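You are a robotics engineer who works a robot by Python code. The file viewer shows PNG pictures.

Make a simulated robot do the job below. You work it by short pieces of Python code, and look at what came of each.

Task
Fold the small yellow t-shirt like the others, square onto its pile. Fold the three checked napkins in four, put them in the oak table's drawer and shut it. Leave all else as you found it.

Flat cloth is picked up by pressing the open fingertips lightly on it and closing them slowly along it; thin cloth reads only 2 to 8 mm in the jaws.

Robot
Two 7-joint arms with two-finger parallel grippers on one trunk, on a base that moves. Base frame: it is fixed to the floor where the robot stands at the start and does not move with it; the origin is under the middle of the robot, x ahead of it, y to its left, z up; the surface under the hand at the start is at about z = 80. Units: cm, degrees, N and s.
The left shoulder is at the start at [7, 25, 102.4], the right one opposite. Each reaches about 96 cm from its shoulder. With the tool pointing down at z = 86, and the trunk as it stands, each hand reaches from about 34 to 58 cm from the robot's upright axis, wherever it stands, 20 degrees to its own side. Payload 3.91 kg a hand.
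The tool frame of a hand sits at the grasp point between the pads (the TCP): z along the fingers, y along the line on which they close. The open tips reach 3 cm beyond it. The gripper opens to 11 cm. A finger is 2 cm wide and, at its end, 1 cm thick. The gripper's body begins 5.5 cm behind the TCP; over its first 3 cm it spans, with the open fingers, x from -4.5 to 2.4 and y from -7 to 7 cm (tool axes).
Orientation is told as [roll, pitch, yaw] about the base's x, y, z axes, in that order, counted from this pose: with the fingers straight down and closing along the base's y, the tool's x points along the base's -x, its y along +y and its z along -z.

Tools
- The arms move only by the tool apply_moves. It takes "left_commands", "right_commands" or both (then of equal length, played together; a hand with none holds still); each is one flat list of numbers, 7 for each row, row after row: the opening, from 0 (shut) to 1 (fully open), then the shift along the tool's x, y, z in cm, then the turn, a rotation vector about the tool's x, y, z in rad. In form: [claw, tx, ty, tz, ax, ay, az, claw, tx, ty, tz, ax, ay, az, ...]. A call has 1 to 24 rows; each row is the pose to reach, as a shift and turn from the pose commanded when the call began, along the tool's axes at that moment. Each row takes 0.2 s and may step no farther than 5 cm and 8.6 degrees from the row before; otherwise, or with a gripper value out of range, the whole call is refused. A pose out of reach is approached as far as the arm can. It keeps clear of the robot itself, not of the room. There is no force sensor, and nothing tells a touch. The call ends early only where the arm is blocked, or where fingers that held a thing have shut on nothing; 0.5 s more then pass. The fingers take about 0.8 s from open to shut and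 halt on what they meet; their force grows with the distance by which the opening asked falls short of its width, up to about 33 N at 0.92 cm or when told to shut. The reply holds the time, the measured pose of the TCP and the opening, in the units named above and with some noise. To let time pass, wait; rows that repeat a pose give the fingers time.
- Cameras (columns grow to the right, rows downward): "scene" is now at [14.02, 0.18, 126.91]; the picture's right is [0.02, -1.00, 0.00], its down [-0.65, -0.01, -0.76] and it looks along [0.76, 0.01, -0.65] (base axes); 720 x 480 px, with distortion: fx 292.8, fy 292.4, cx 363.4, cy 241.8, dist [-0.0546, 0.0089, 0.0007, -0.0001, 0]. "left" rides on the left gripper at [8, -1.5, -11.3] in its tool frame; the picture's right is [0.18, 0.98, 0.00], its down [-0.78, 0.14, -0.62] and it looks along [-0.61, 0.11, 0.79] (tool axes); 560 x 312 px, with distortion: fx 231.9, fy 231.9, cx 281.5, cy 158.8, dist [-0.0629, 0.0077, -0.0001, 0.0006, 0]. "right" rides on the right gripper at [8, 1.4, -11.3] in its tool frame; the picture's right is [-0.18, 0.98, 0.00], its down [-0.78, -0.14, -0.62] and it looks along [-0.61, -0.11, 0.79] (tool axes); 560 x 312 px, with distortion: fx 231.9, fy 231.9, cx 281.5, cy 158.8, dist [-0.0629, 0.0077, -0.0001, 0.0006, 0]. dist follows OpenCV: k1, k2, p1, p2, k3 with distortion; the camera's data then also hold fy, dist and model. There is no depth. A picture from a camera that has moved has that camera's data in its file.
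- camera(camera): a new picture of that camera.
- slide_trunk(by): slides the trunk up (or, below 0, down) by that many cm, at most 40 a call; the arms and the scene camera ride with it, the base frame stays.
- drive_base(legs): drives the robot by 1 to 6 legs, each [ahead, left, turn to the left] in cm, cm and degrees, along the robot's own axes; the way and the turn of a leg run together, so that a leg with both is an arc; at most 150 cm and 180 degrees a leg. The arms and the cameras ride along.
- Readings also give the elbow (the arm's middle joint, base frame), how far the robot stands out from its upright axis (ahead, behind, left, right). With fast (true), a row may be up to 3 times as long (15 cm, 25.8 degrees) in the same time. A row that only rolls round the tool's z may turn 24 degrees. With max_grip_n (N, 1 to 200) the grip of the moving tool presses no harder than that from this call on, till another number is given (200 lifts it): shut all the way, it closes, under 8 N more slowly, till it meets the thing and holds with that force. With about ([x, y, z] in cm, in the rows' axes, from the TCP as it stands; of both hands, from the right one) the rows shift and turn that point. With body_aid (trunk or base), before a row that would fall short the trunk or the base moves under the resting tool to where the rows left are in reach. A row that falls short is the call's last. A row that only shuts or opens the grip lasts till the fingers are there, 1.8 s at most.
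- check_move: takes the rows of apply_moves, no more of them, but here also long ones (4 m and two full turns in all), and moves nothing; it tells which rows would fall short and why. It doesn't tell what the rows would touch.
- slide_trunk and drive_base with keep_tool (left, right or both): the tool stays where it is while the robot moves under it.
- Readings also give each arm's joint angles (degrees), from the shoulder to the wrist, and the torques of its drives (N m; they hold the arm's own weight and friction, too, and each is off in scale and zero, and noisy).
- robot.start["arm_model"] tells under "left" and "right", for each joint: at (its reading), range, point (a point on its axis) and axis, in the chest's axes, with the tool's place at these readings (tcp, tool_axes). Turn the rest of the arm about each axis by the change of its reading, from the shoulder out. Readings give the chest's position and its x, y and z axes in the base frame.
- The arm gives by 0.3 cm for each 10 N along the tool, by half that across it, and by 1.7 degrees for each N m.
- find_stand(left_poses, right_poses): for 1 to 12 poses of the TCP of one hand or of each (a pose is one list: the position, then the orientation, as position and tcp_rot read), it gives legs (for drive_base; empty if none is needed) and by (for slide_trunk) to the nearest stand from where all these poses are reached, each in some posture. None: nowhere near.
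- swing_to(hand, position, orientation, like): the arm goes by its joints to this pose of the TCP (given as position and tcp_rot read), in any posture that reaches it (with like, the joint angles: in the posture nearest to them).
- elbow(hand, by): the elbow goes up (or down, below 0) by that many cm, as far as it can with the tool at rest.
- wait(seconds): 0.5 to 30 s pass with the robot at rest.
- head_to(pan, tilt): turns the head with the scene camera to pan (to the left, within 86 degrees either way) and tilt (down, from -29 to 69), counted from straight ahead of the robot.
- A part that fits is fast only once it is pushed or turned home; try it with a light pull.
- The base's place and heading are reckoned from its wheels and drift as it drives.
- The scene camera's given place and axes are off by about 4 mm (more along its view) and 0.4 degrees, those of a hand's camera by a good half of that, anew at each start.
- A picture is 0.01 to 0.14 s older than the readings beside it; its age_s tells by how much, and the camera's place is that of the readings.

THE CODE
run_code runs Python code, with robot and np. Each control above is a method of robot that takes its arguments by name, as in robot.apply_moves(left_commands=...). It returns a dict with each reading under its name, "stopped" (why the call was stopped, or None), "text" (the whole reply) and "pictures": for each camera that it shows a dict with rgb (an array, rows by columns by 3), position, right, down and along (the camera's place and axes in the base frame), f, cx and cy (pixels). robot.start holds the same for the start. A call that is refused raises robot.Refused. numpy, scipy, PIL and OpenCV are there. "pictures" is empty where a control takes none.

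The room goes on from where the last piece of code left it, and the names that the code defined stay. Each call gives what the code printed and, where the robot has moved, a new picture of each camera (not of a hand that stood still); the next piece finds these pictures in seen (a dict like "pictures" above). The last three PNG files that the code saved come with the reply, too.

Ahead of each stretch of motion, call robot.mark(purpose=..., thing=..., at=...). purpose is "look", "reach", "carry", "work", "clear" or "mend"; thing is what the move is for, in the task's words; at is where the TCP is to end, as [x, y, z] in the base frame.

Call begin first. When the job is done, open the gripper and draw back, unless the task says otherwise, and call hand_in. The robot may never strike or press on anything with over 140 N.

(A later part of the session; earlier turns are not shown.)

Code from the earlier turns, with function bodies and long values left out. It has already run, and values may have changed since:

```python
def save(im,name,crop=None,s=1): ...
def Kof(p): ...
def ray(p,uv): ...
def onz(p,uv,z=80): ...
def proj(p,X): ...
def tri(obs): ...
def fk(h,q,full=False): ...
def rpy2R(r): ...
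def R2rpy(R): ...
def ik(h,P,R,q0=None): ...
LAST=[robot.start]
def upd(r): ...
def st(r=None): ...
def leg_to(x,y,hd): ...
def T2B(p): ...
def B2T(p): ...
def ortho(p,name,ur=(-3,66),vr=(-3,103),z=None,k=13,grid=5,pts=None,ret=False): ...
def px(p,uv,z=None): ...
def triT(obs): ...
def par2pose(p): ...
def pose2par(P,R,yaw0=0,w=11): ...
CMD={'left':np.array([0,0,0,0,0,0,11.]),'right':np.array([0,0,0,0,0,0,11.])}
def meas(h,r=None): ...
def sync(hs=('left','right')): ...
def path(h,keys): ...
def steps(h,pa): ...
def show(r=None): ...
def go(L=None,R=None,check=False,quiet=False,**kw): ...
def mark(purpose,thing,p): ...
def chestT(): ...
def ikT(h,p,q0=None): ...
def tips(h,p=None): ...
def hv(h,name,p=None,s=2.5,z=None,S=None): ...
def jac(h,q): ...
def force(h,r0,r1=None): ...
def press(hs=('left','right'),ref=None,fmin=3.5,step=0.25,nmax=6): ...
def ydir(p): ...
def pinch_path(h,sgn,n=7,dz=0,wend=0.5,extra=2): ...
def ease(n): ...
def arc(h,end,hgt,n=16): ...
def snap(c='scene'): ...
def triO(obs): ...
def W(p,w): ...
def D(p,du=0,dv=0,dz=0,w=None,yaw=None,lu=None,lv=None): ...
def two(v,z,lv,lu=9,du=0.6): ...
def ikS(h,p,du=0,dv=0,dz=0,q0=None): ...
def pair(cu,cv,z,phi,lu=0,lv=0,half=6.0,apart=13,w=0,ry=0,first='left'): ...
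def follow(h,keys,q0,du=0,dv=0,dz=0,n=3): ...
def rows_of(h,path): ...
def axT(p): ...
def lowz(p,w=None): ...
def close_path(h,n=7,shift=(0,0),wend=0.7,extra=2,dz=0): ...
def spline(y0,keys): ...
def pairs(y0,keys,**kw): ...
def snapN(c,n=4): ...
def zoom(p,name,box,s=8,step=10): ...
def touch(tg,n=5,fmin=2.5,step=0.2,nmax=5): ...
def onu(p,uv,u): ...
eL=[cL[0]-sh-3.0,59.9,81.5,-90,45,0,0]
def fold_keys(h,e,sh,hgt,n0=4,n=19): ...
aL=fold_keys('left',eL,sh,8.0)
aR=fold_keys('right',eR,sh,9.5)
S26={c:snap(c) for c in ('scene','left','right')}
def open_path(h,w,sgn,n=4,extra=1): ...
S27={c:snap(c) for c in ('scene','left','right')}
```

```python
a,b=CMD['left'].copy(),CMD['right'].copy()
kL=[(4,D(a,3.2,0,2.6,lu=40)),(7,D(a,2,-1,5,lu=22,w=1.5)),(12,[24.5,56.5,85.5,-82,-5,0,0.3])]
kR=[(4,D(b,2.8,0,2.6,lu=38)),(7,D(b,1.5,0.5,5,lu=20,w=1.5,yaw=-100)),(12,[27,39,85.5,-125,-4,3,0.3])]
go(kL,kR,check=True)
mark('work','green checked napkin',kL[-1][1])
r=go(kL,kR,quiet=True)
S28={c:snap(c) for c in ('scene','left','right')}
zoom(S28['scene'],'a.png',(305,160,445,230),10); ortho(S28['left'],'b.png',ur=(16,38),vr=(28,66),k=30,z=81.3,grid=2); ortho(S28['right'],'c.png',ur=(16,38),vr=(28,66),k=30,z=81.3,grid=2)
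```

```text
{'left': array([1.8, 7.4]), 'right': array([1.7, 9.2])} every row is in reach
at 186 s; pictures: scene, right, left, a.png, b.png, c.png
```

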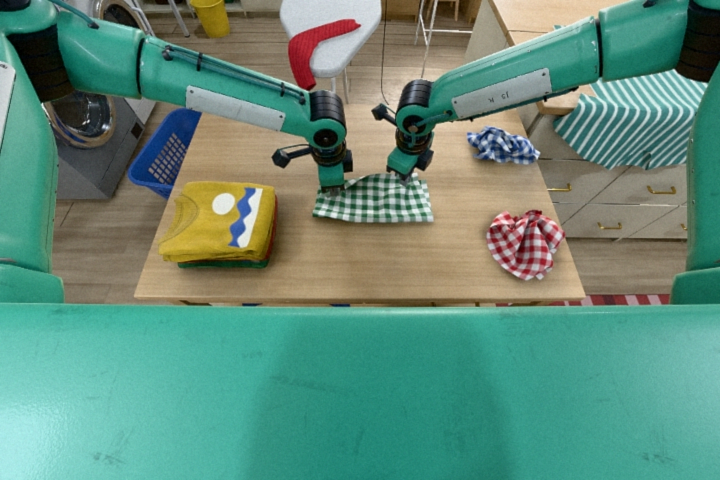

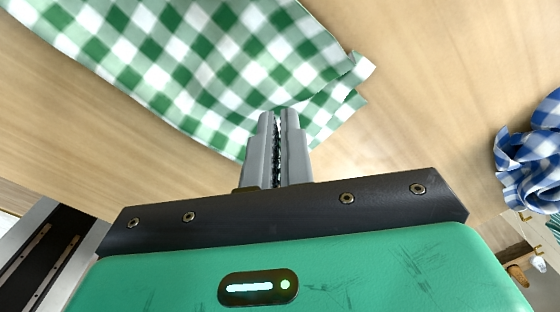

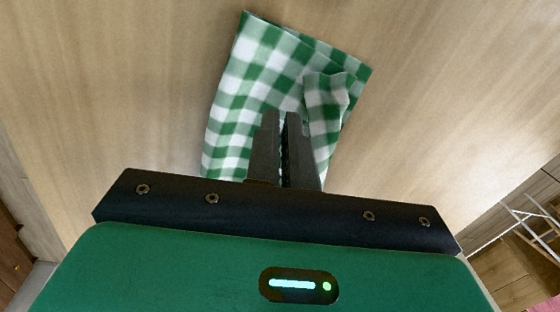

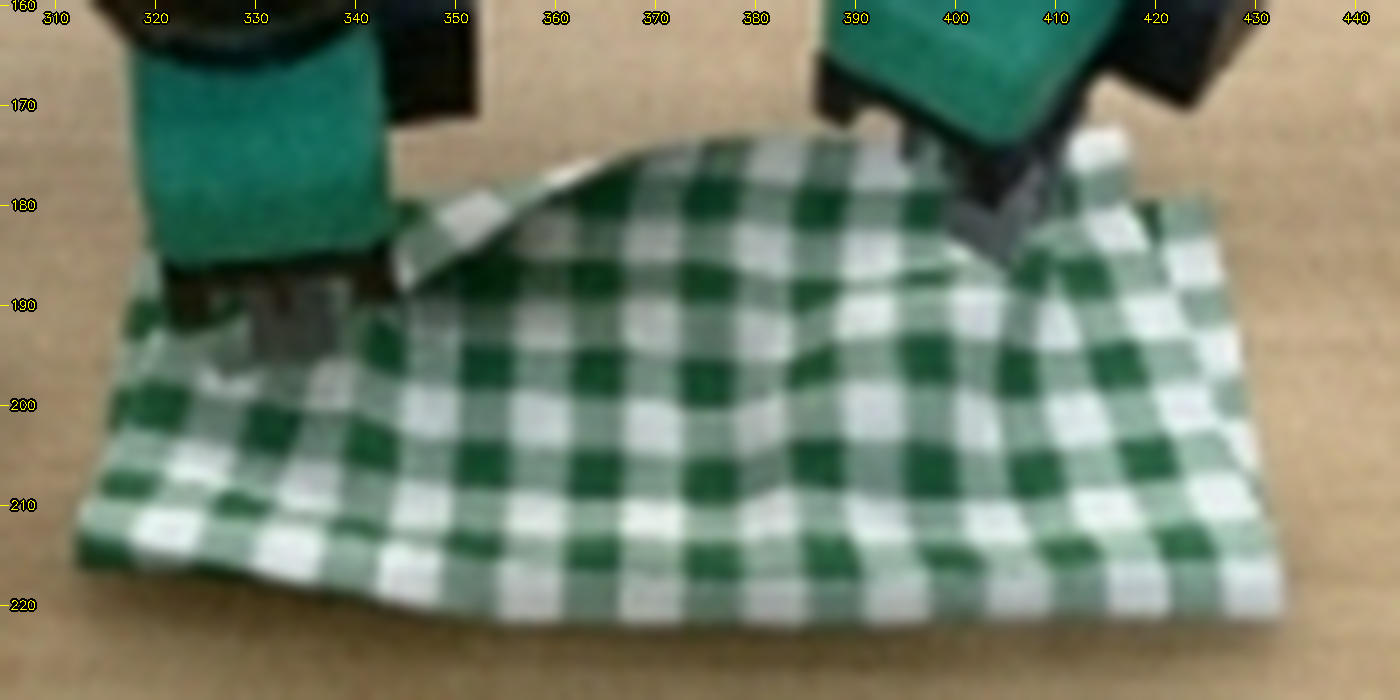

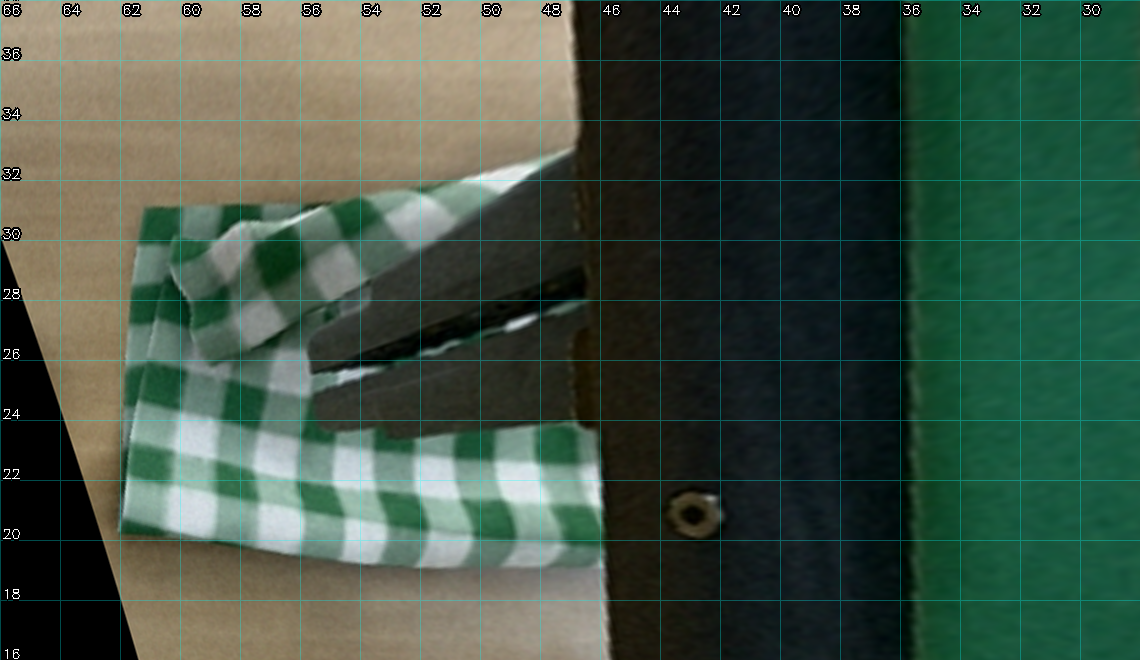

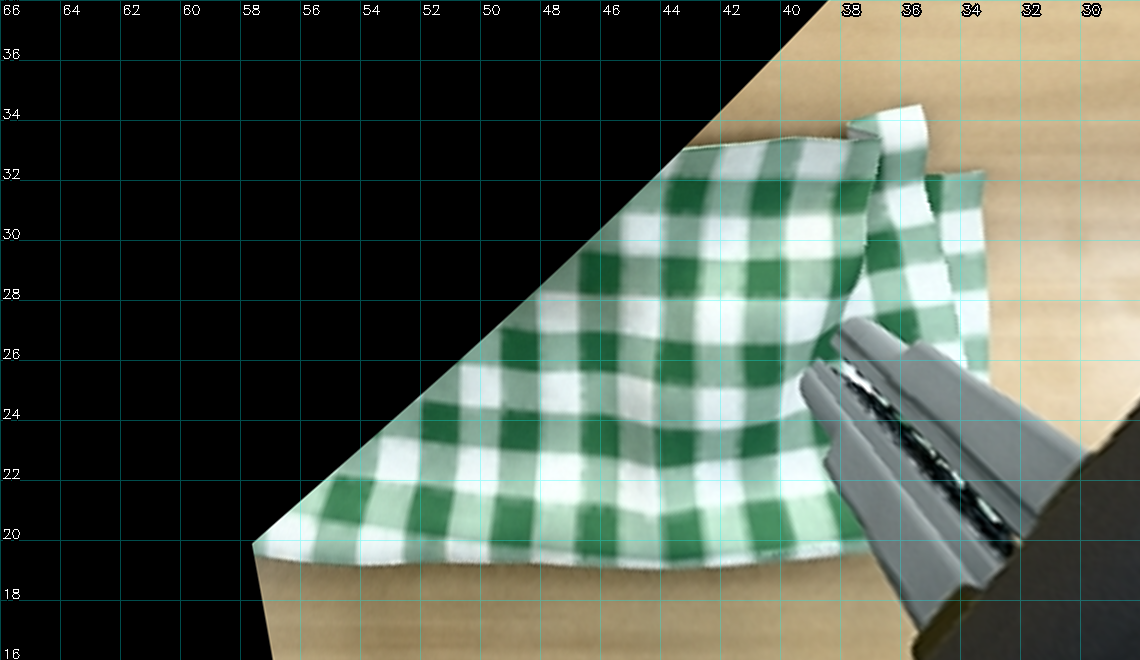

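```python
pL=[24.4,57.2,80.55,-80,-4,-0.7,0.3]
mark('work','green checked napkin',pL)
ref=touch({'left':pL},n=5)
def spread_path(h,w,sgn,n=8,extra=1):
    p0=CMD[h].copy(); y=axT(p0)[:,1]; out=[]; w0=p0[6]
    for i in range(1,n+1):
        p=p0.copy(); p[6]=w0+(w-w0)*i/n; p[:3]-=sgn*y*min(w-w0,(w-w0)*(i+0.5)/n)/2; out.append(p)
    return np.array(out+[out[-1]]*extra)
r=go(spread_path('left',9.5,-1,9),None)
S29={c:snap(c) for c in ('scene','left')}
zoom(S29['scene'],'a.png',(305,160,445,230),10); ortho(S29['left'],'b.png',ur=(16,38),vr=(40,66),k=35,z=80.6,grid=2)
```

```text
left z 80.43 [ 0.16 -0.52 -1.67]
left cmd z 80.35 meas 80.39 [1.26 0.31 2.6 ]
stopped: None t 190.1
l meas [ 28.76  57.95  80.71 -80.12  -3.96  -0.59   9.28] cmd [ 28.92  58.    80.68 -80.    -4.    -0.7    9.5 ] 
   q [93.6, 20.9, -121.4, 93.7, 86.6, -60.2, -6.1] tq [25.89, -1.06, 8.06, -0.95, -0.53, 0.46, 0.05]
r meas [  26.94   39.07   85.34 -125.02   -3.99    2.67    0.32] cmd [  27.    39.    85.5 -125.    -4.     3.     0.3] 
   q [103.8, 21.7, -128.5, 100.7, -87.1, 55.7, 20.0] tq [33.29, 0.07, 9.66, -0.35, -0.07, -0.04, 0.31]
at 190 s; pictures: scene, left, a.png, b.png
```

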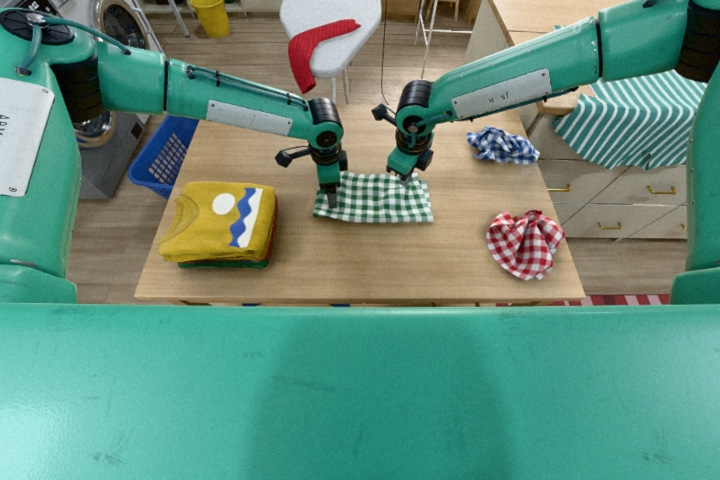

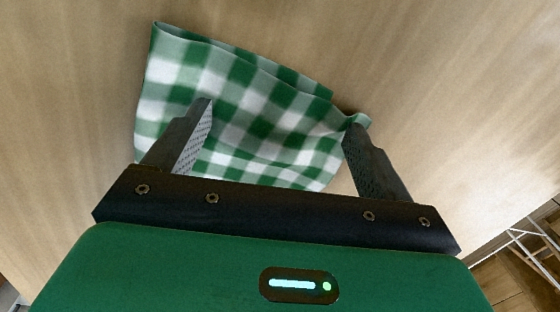

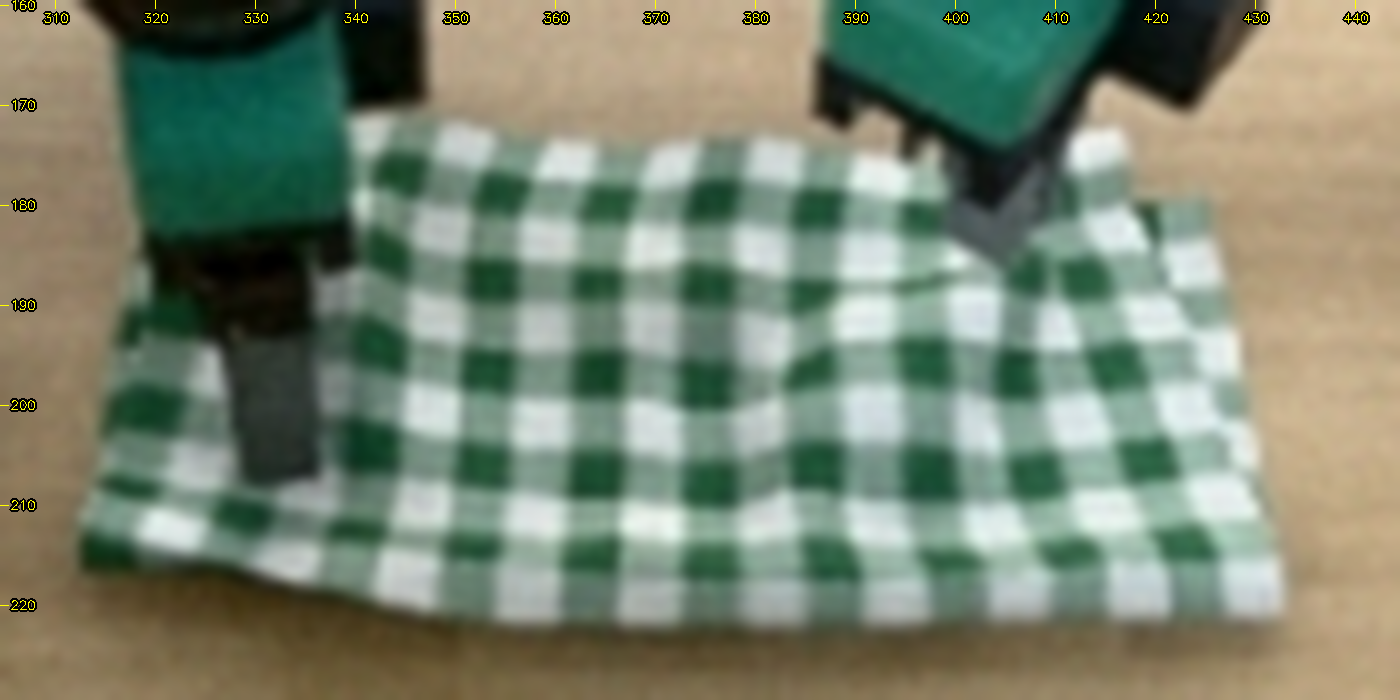

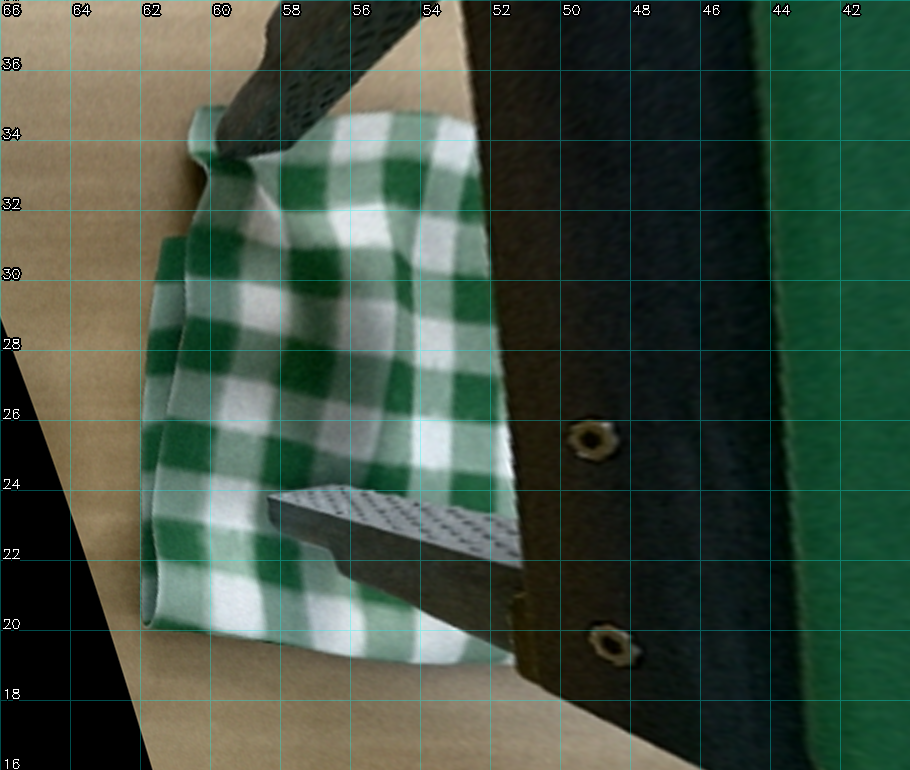

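```python
a=CMD['left'].copy()
pL=[21.3,57.5,84.3,-90,0,0,3.4]
mark('mend','green checked napkin',pL)
r=go([(3,D(a,0,0,3)),(9,pL)],None,quiet=True)
S30={c:snap(c) for c in ('scene','left')}
hv('left','a.png',z=81.3,S=S30); ortho(S30['left'],'b.png',ur=(16,38),vr=(40,66),k=35,z=80.6,grid=2); zoom(S30['scene'],'c.png',(305,160,445,230),10)
```

```text
at 192 s; pictures: scene, left, a.png, b.png, c.png
```

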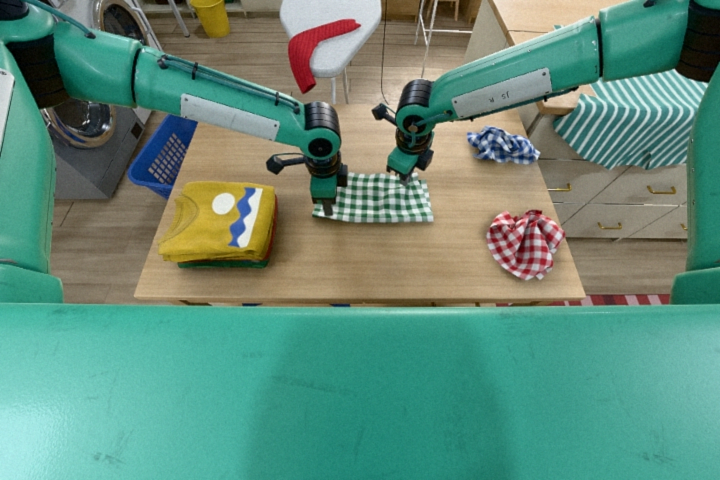

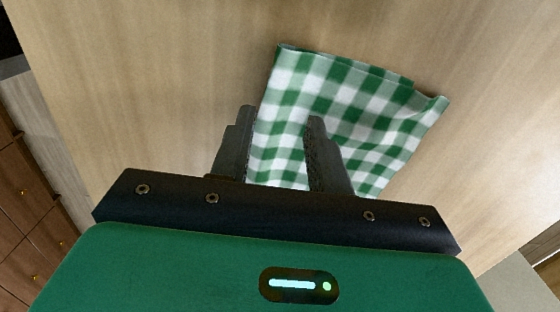

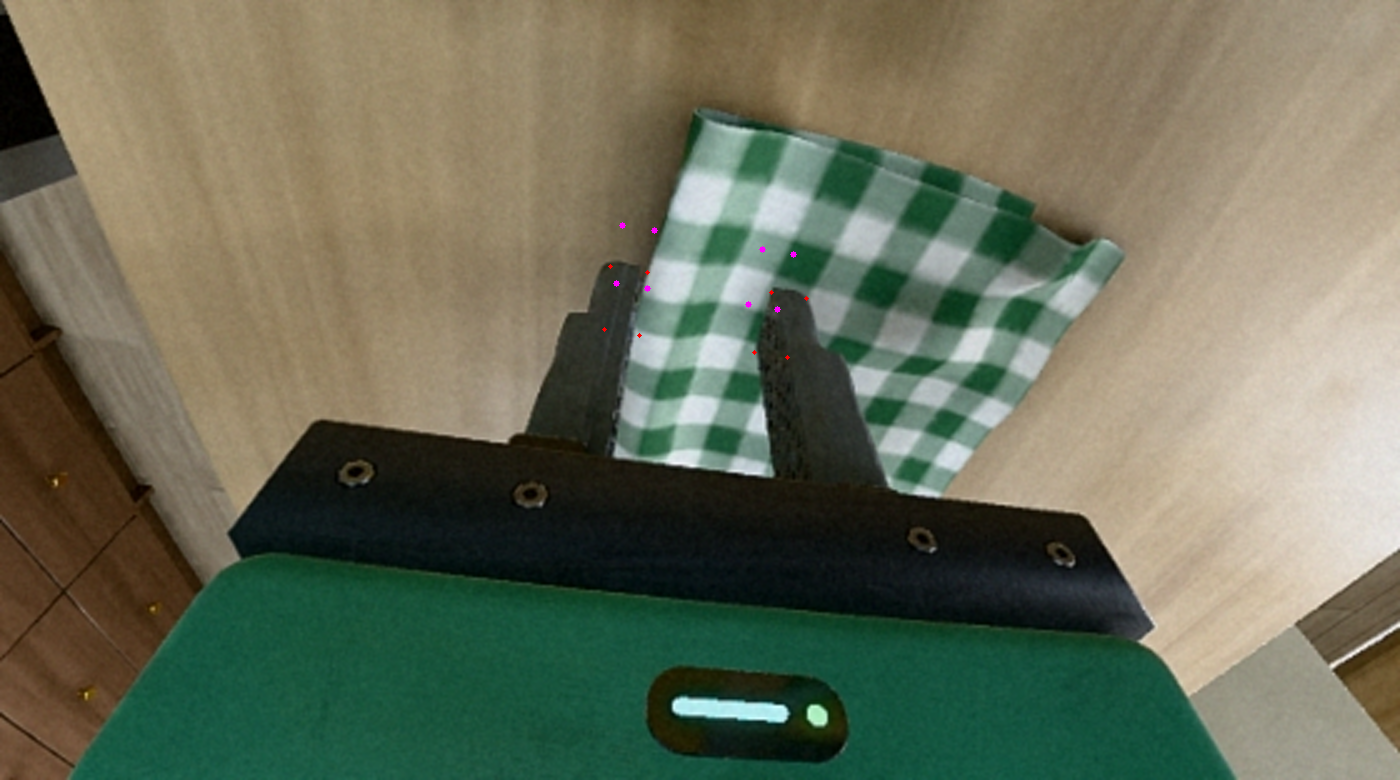

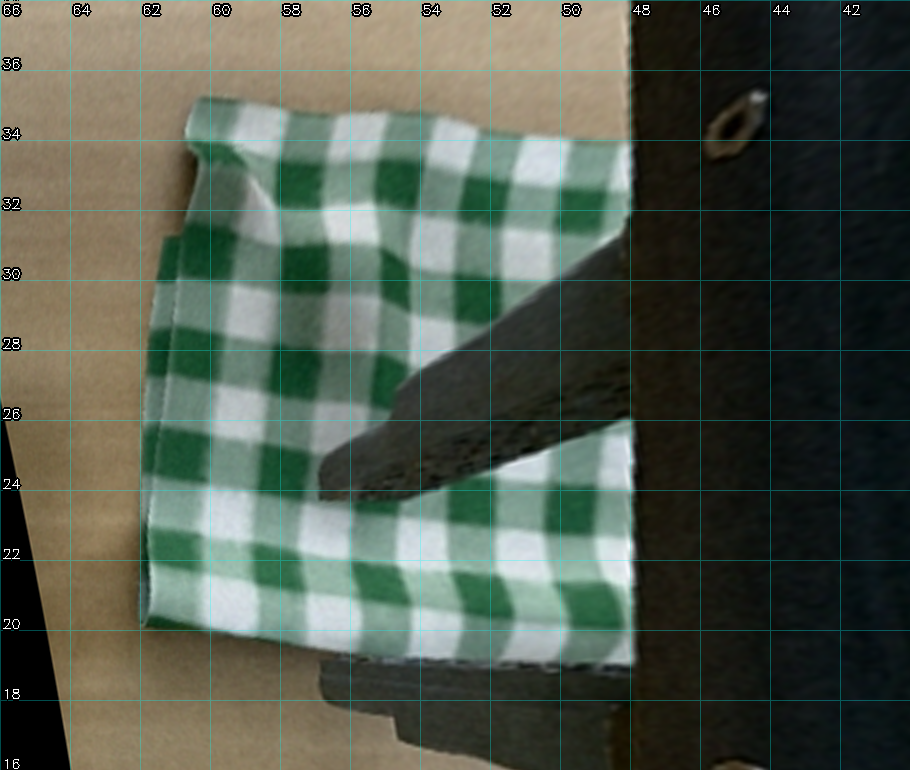

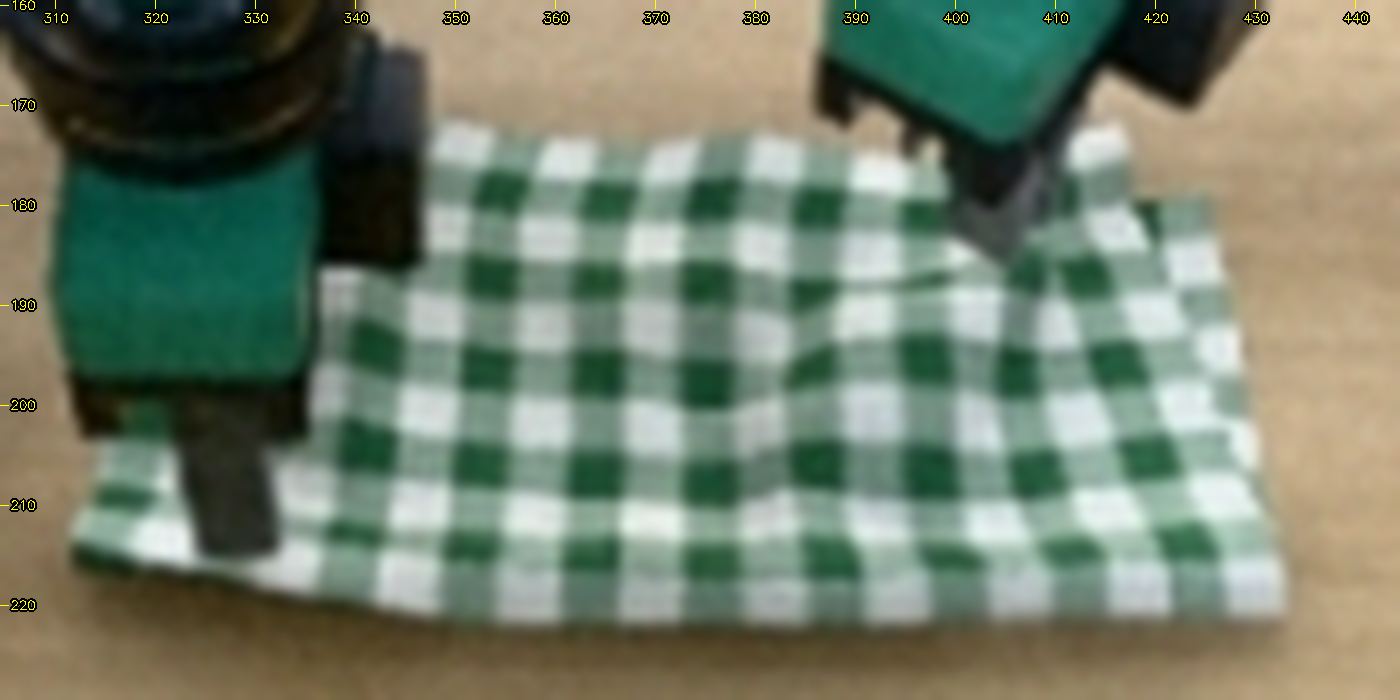

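```python
pL=[21.3,58.8,80.78,-90,0,0,4.0]
ref=LAST[0]
go([(4,pL)],None,quiet=True); print(force('left',ref),meas('left'))
r=go(pinch_path('left',-1,7,wend=0.2),None)
S31={c:snap(c) for c in ('scene','left')}
zoom(S31['left'],'a.png',(220,20,480,200),5)
```

```text
[1.59 0.01 0.26] [ 21.24  58.8   80.74 -89.82   0.1    0.     4.03]
stopped: None t 195.4
l meas [ 19.32  58.73  80.74 -89.82   0.    -0.3    0.19] cmd [ 19.4   58.8   80.78 -90.     0.     0.     0.  ] 
   q [95.6, 24.4, -123.7, 108.6, 84.0, -60.0, -5.3] tq [23.74, -1.22, 9.22, 0.22, 0.05, 0.39, 0.02]
r meas [  26.95   39.07   85.33 -125.02   -3.99    2.67    0.32] cmd [  27.    39.    85.5 -125.    -4.     3.     0.3] 
   q [104.0, 21.8, -128.4, 100.8, -87.0, 55.9, 20.0] tq [32.72, 0.64, 9.79, 0.15, -0.08, -0.16, 0.26]
at 195 s; pictures: scene, left, a.png
```

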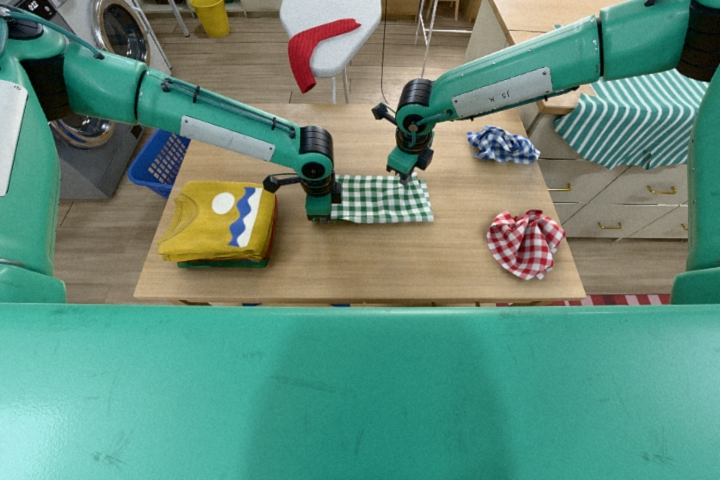

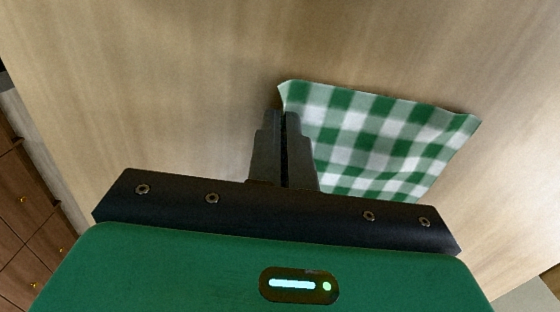

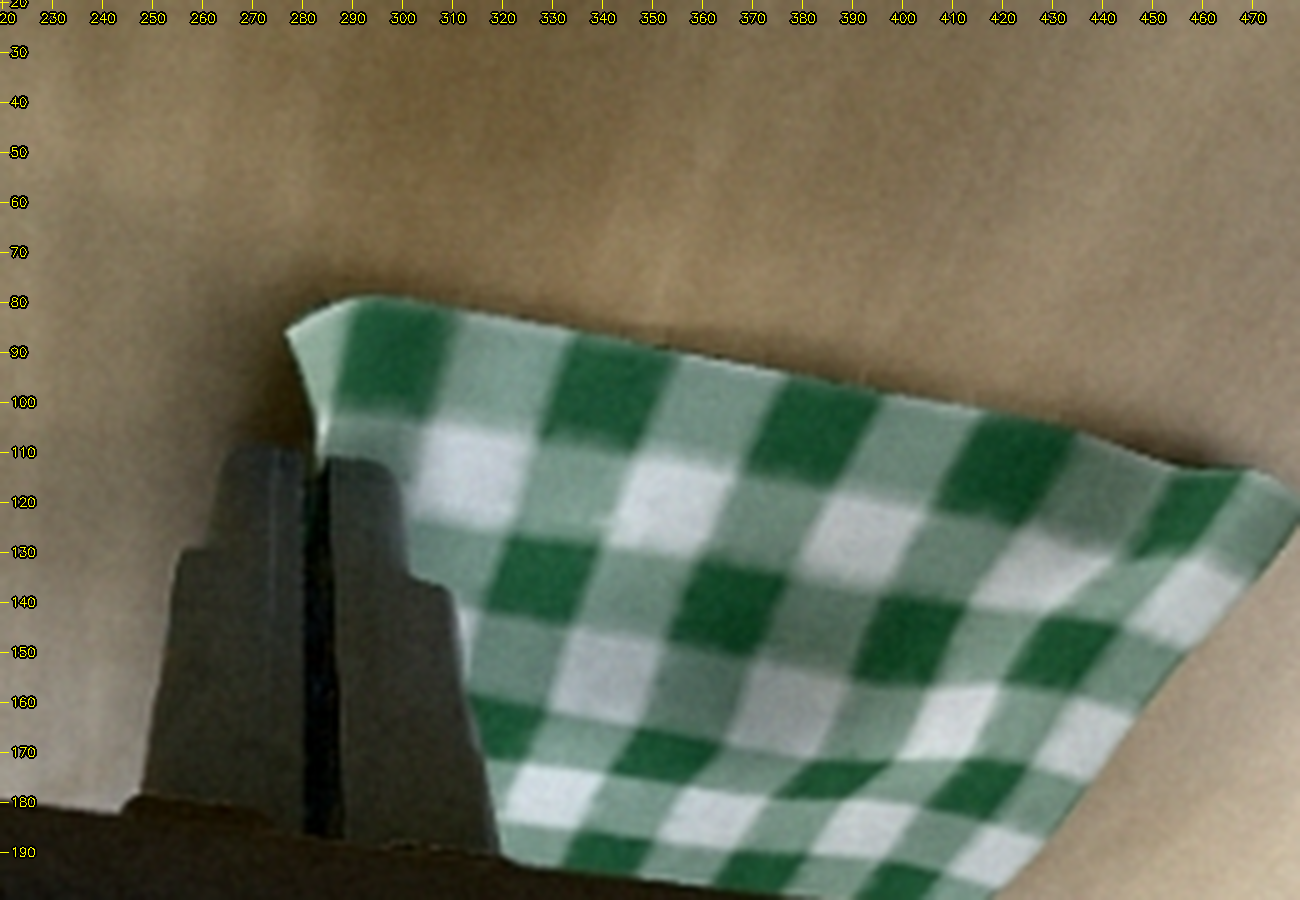

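```python
a=CMD['left'].copy()
pL=[25.5,47.5,87,0,0,0,6]
kL=[(5,D(a,-1.6,0,0.5,lu=-32)),(6,D(a,-1.6,0,0.5,lu=-32)),(8,D(a,-1.0,0,1.0,lu=-32,w=2.2)),(11,D(a,-3.2,0,4,lu=-28,w=3)),(16,[21,52,89,-35,-10,0,5]),(21,pL)]
pR=[44,13,99,-60,-8,0,3]
kR=[(6,D(CMD['right'],3,-4,6)),(18,pR)]
go(kL,kR,check=True)
mark('reach','green checked napkin',pL)
r=go(kL,kR,quiet=True)
S32={c:snap(c) for c in ('scene','left','right')}
ortho(S32['scene'],'a.png',ur=(10,42),vr=(26,68),k=30,z=80.8,grid=2); ortho(S32['left'],'b.png',ur=(10,42),vr=(26,68),k=30,z=80.8,grid=2)
```

```text
{'left': array([ 2.5, 14.9]), 'right': array([3.1, 8. ])} every row is in reach
at 200 s; pictures: scene, right, left, a.png, b.png
```

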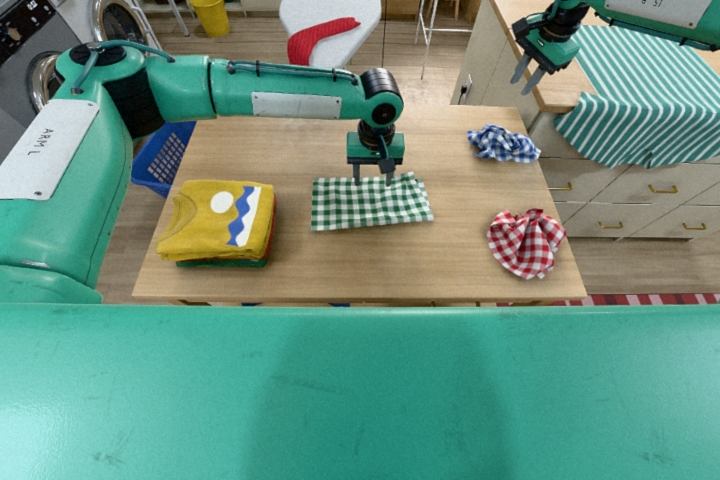

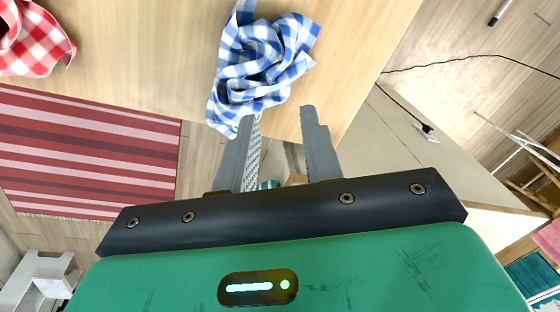

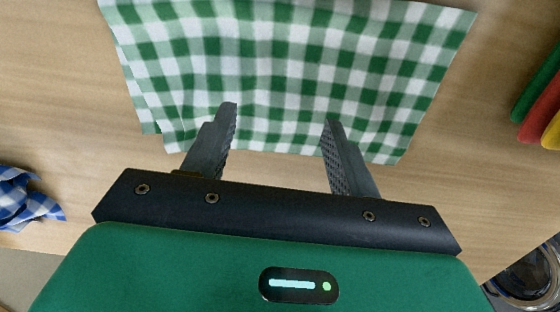

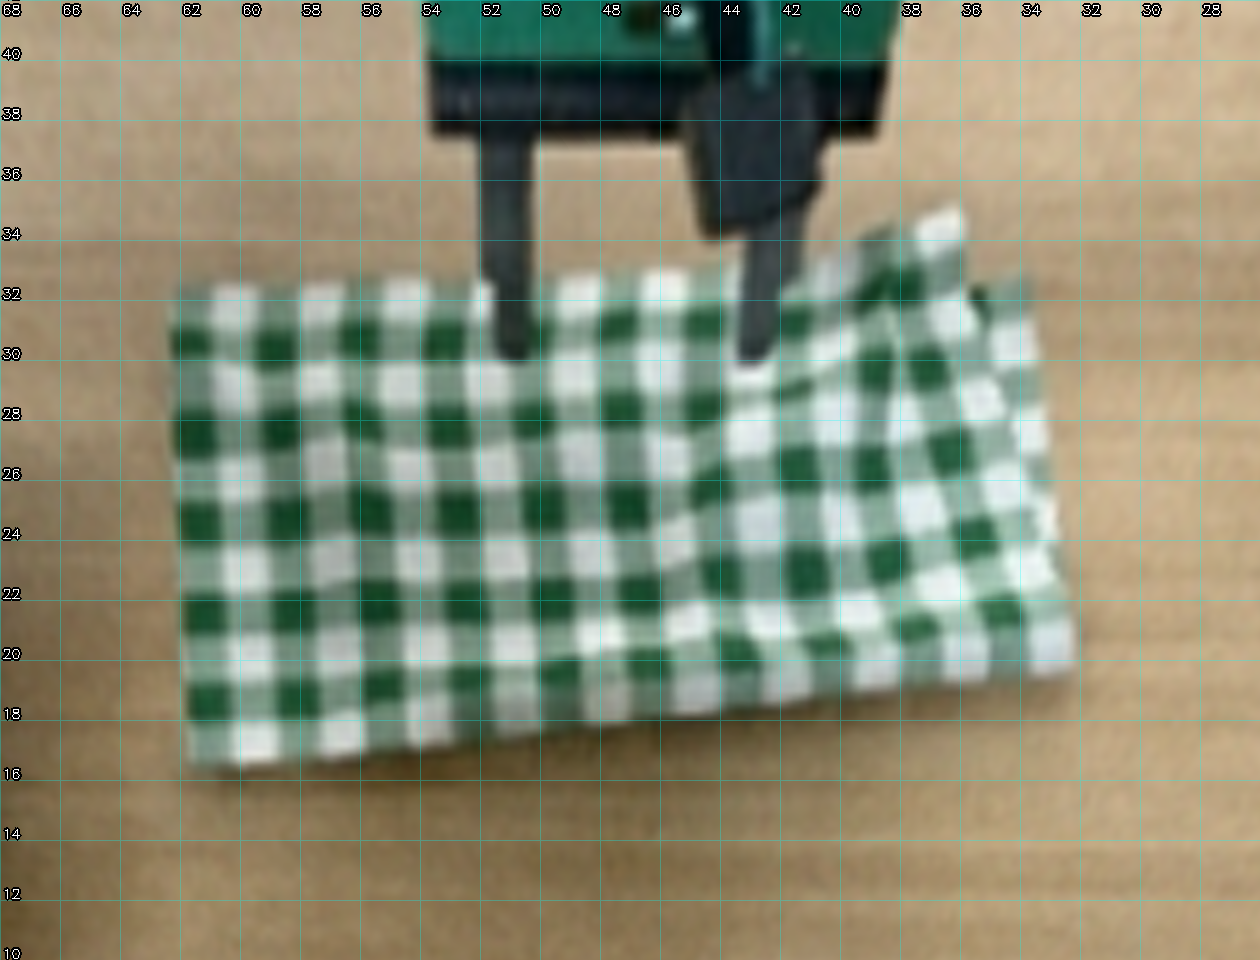

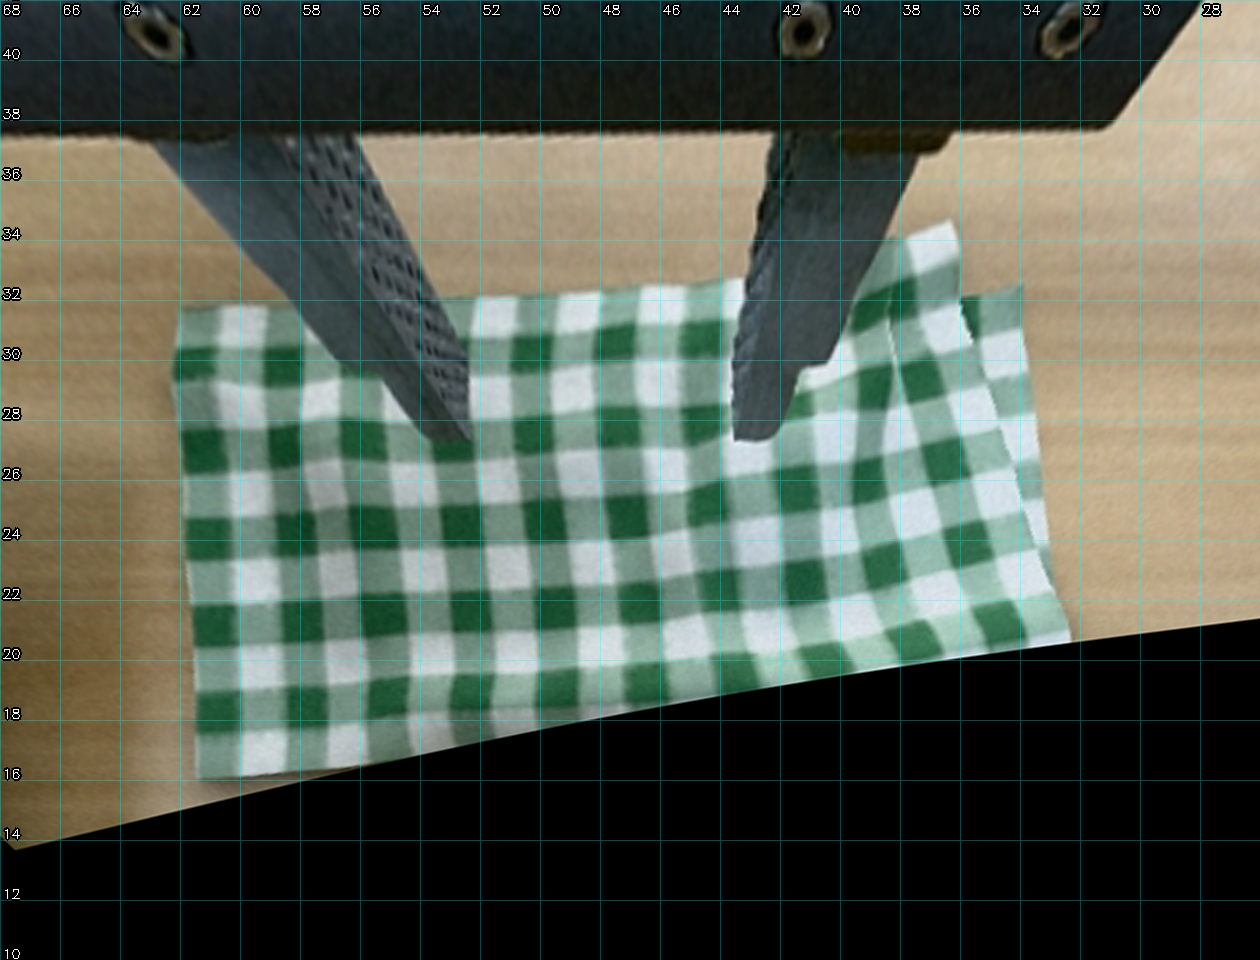

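```python
pL=[25.0,47.7,80.35,4,0,0,6.2]
mark('work','green checked napkin',pL)
ref=touch({'left':pL},n=6,fmin=3)
r=go(pinch_path('left',0,10,wend=0.3),None)
S33={c:snap(c) for c in ('scene','left')}
zoom(S33['scene'],'a.png',(305,160,445,240),9)
```

```text
left z 80.33 [0.84 0.02 1.31]
left cmd z 80.15 meas 80.30 [ 1.02 -0.02  5.05]
stopped: None t 211.7
l meas [24.9  47.66 80.29  3.98 -0.3  -0.02  0.26] cmd [25.   47.7  80.15  4.    0.    0.    0.  ] 
   q [81.1, 13.4, -104.2, 89.8, 80.3, -74.9, 83.0] tq [23.62, -1.35, 8.04, -0.15, -0.3, 0.57, 0.08]
r meas [ 43.95  12.97  98.87 -59.98  -8.01  -0.11   2.85] cmd [ 44.  13.  99. -60.  -8.   0.   3.] 
   q [106.7, 41.7, -119.1, 71.4, -74.7, 69.7, -94.8] tq [34.37, -3.47, 10.13, -1.27, -0.09, -0.27, 0.26]
at 212 s; pictures: scene, left, a.png
```

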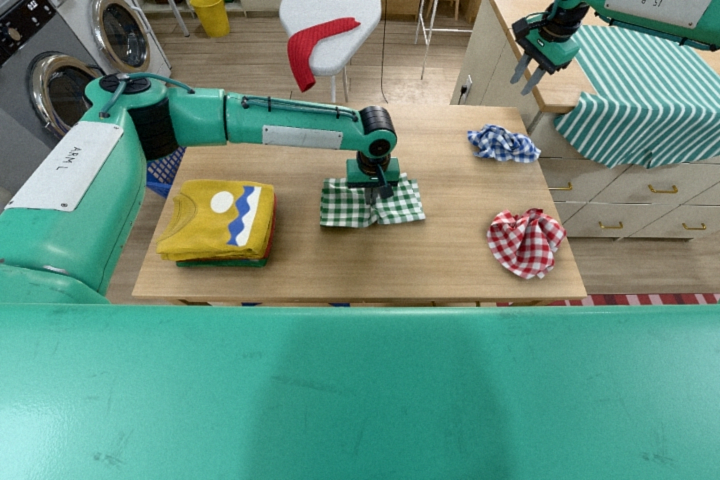

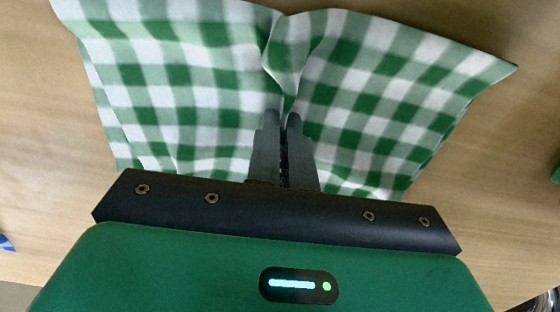

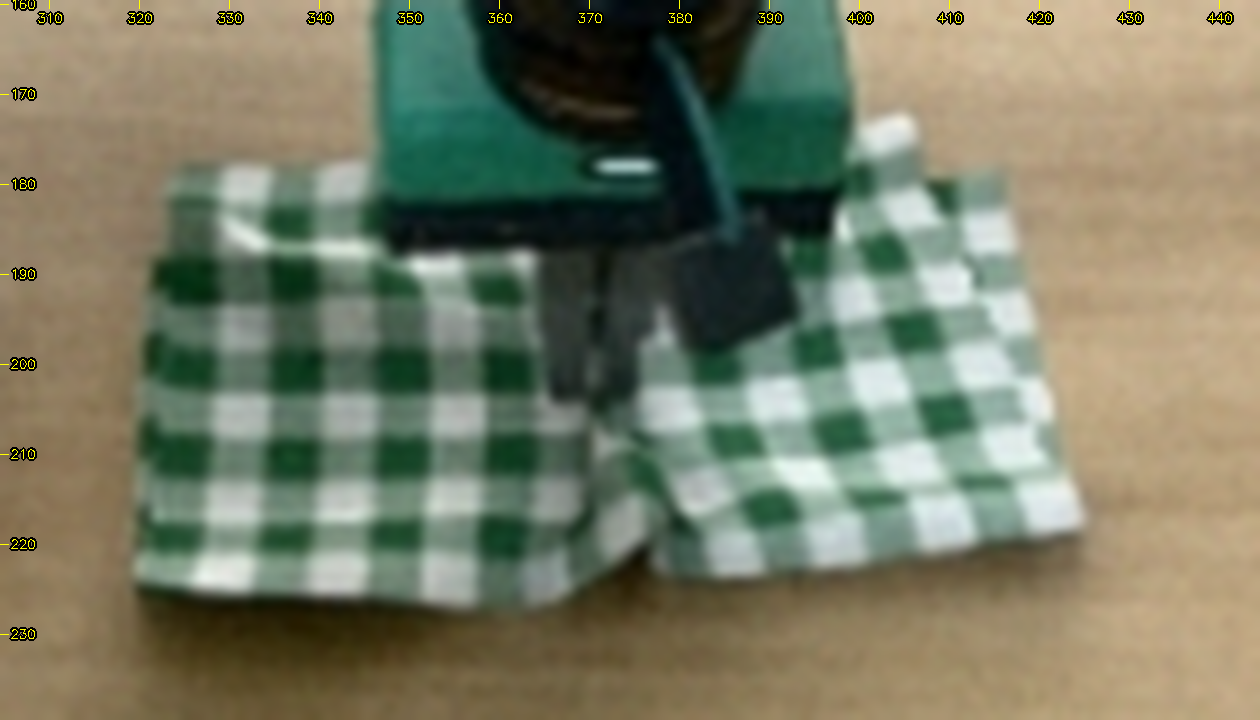

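```python
eL=[42,60,97,0,0,5,0]
kL=[(7,[25.3,48,92,4,0,0,0]),(10,[28,50,97,3,0,0,0]),(18,eL)]
go(kL,None,check=True)
mark('work','green checked napkin',eL)
r=go(kL,None)
S34={c:snap(c) for c in ('scene','left')}
zoom(S34['scene'],'a.png',(260,60,400,180),8)
```

```text
{'left': array([2.9, 1. ])} every row is in reach
stopped: None t 215.9
l meas [41.91 59.92 96.92 -0.12 -0.09  4.7   0.26] cmd [42. 60. 97.  0.  0.  5.  0.] 
   q [91.3, 21.2, -92.8, 68.5, 94.2, -85.3, 47.1] tq [29.87, -0.75, 10.71, -0.6, 0.09, 0.29, 0.0]
r meas [ 43.97  12.96  98.85 -59.99  -7.92  -0.06   2.85] cmd [ 44.  13.  99. -60.  -8.   0.   3.] 
   q [106.8, 41.8, -119.5, 71.6, -74.6, 69.4, -94.7] tq [35.12, -3.94, 10.84, -1.31, 0.06, -0.34, 0.23]
at 216 s; pictures: scene, left, a.png
```

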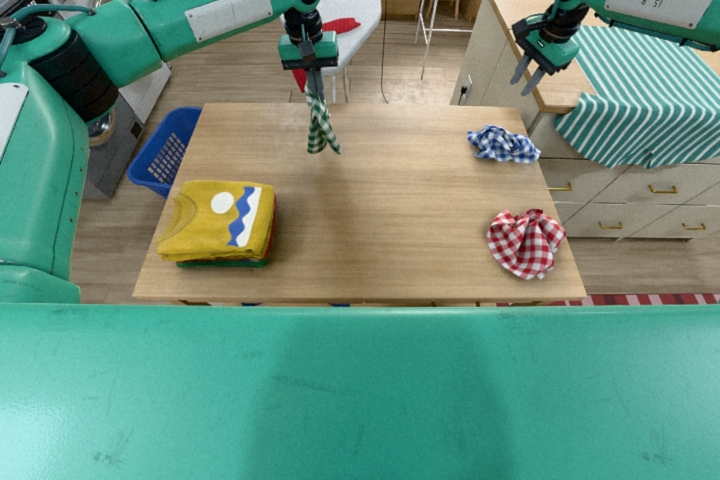

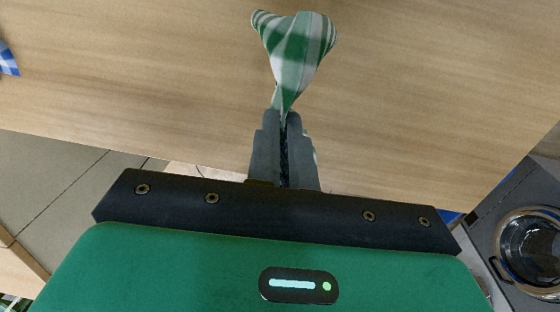

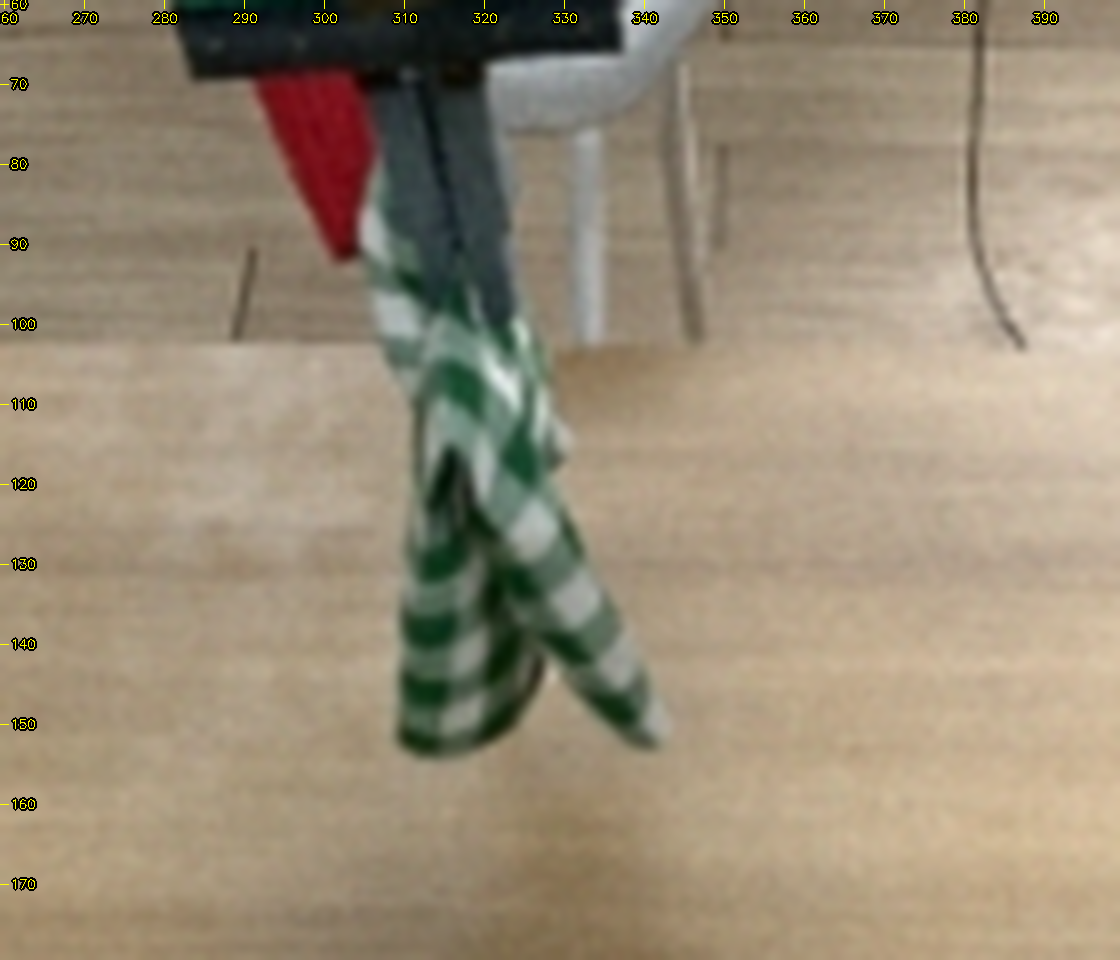

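```python
eL=[42,82,81.7,0,0,45,0]
kL=[(5,[42,62,93.5,0,0,28,0]),(9,[42,67,91.2,0,0,36,0]),(13,[42,73.5,88,0,0,41,0]),(19,eL)]
go(kL,None,check=True)
mark('work','green checked napkin',eL)
r=go(kL,None)
S35={c:snap(c) for c in ('scene','left')}
ortho(S35['scene'],'a.png',ur=(28,56),vr=(60,92),k=30,z=81,grid=2)
```

```text
{'left': array([2.3, 6.1])} every row is in reach
stopped: None t 221.6
l meas [41.99 82.   81.63 -0.08  0.17 44.8   0.26] cmd [42.  82.  81.7  0.   0.  45.   0. ] 
   q [65.4, 41.1, -74.0, 48.5, 121.5, -76.5, -4.4] tq [27.72, 3.2, 8.64, 2.03, 0.79, 0.25, 0.17]
r meas [ 43.97  12.97  98.84 -59.99  -7.92  -0.06   2.85] cmd [ 44.  13.  99. -60.  -8.   0.   3.] 
   q [106.9, 41.8, -119.4, 71.4, -74.5, 69.5, -94.9] tq [35.14, -3.77, 10.92, -1.45, -0.21, -0.25, 0.3]
at 222 s; pictures: scene, left, a.png
```

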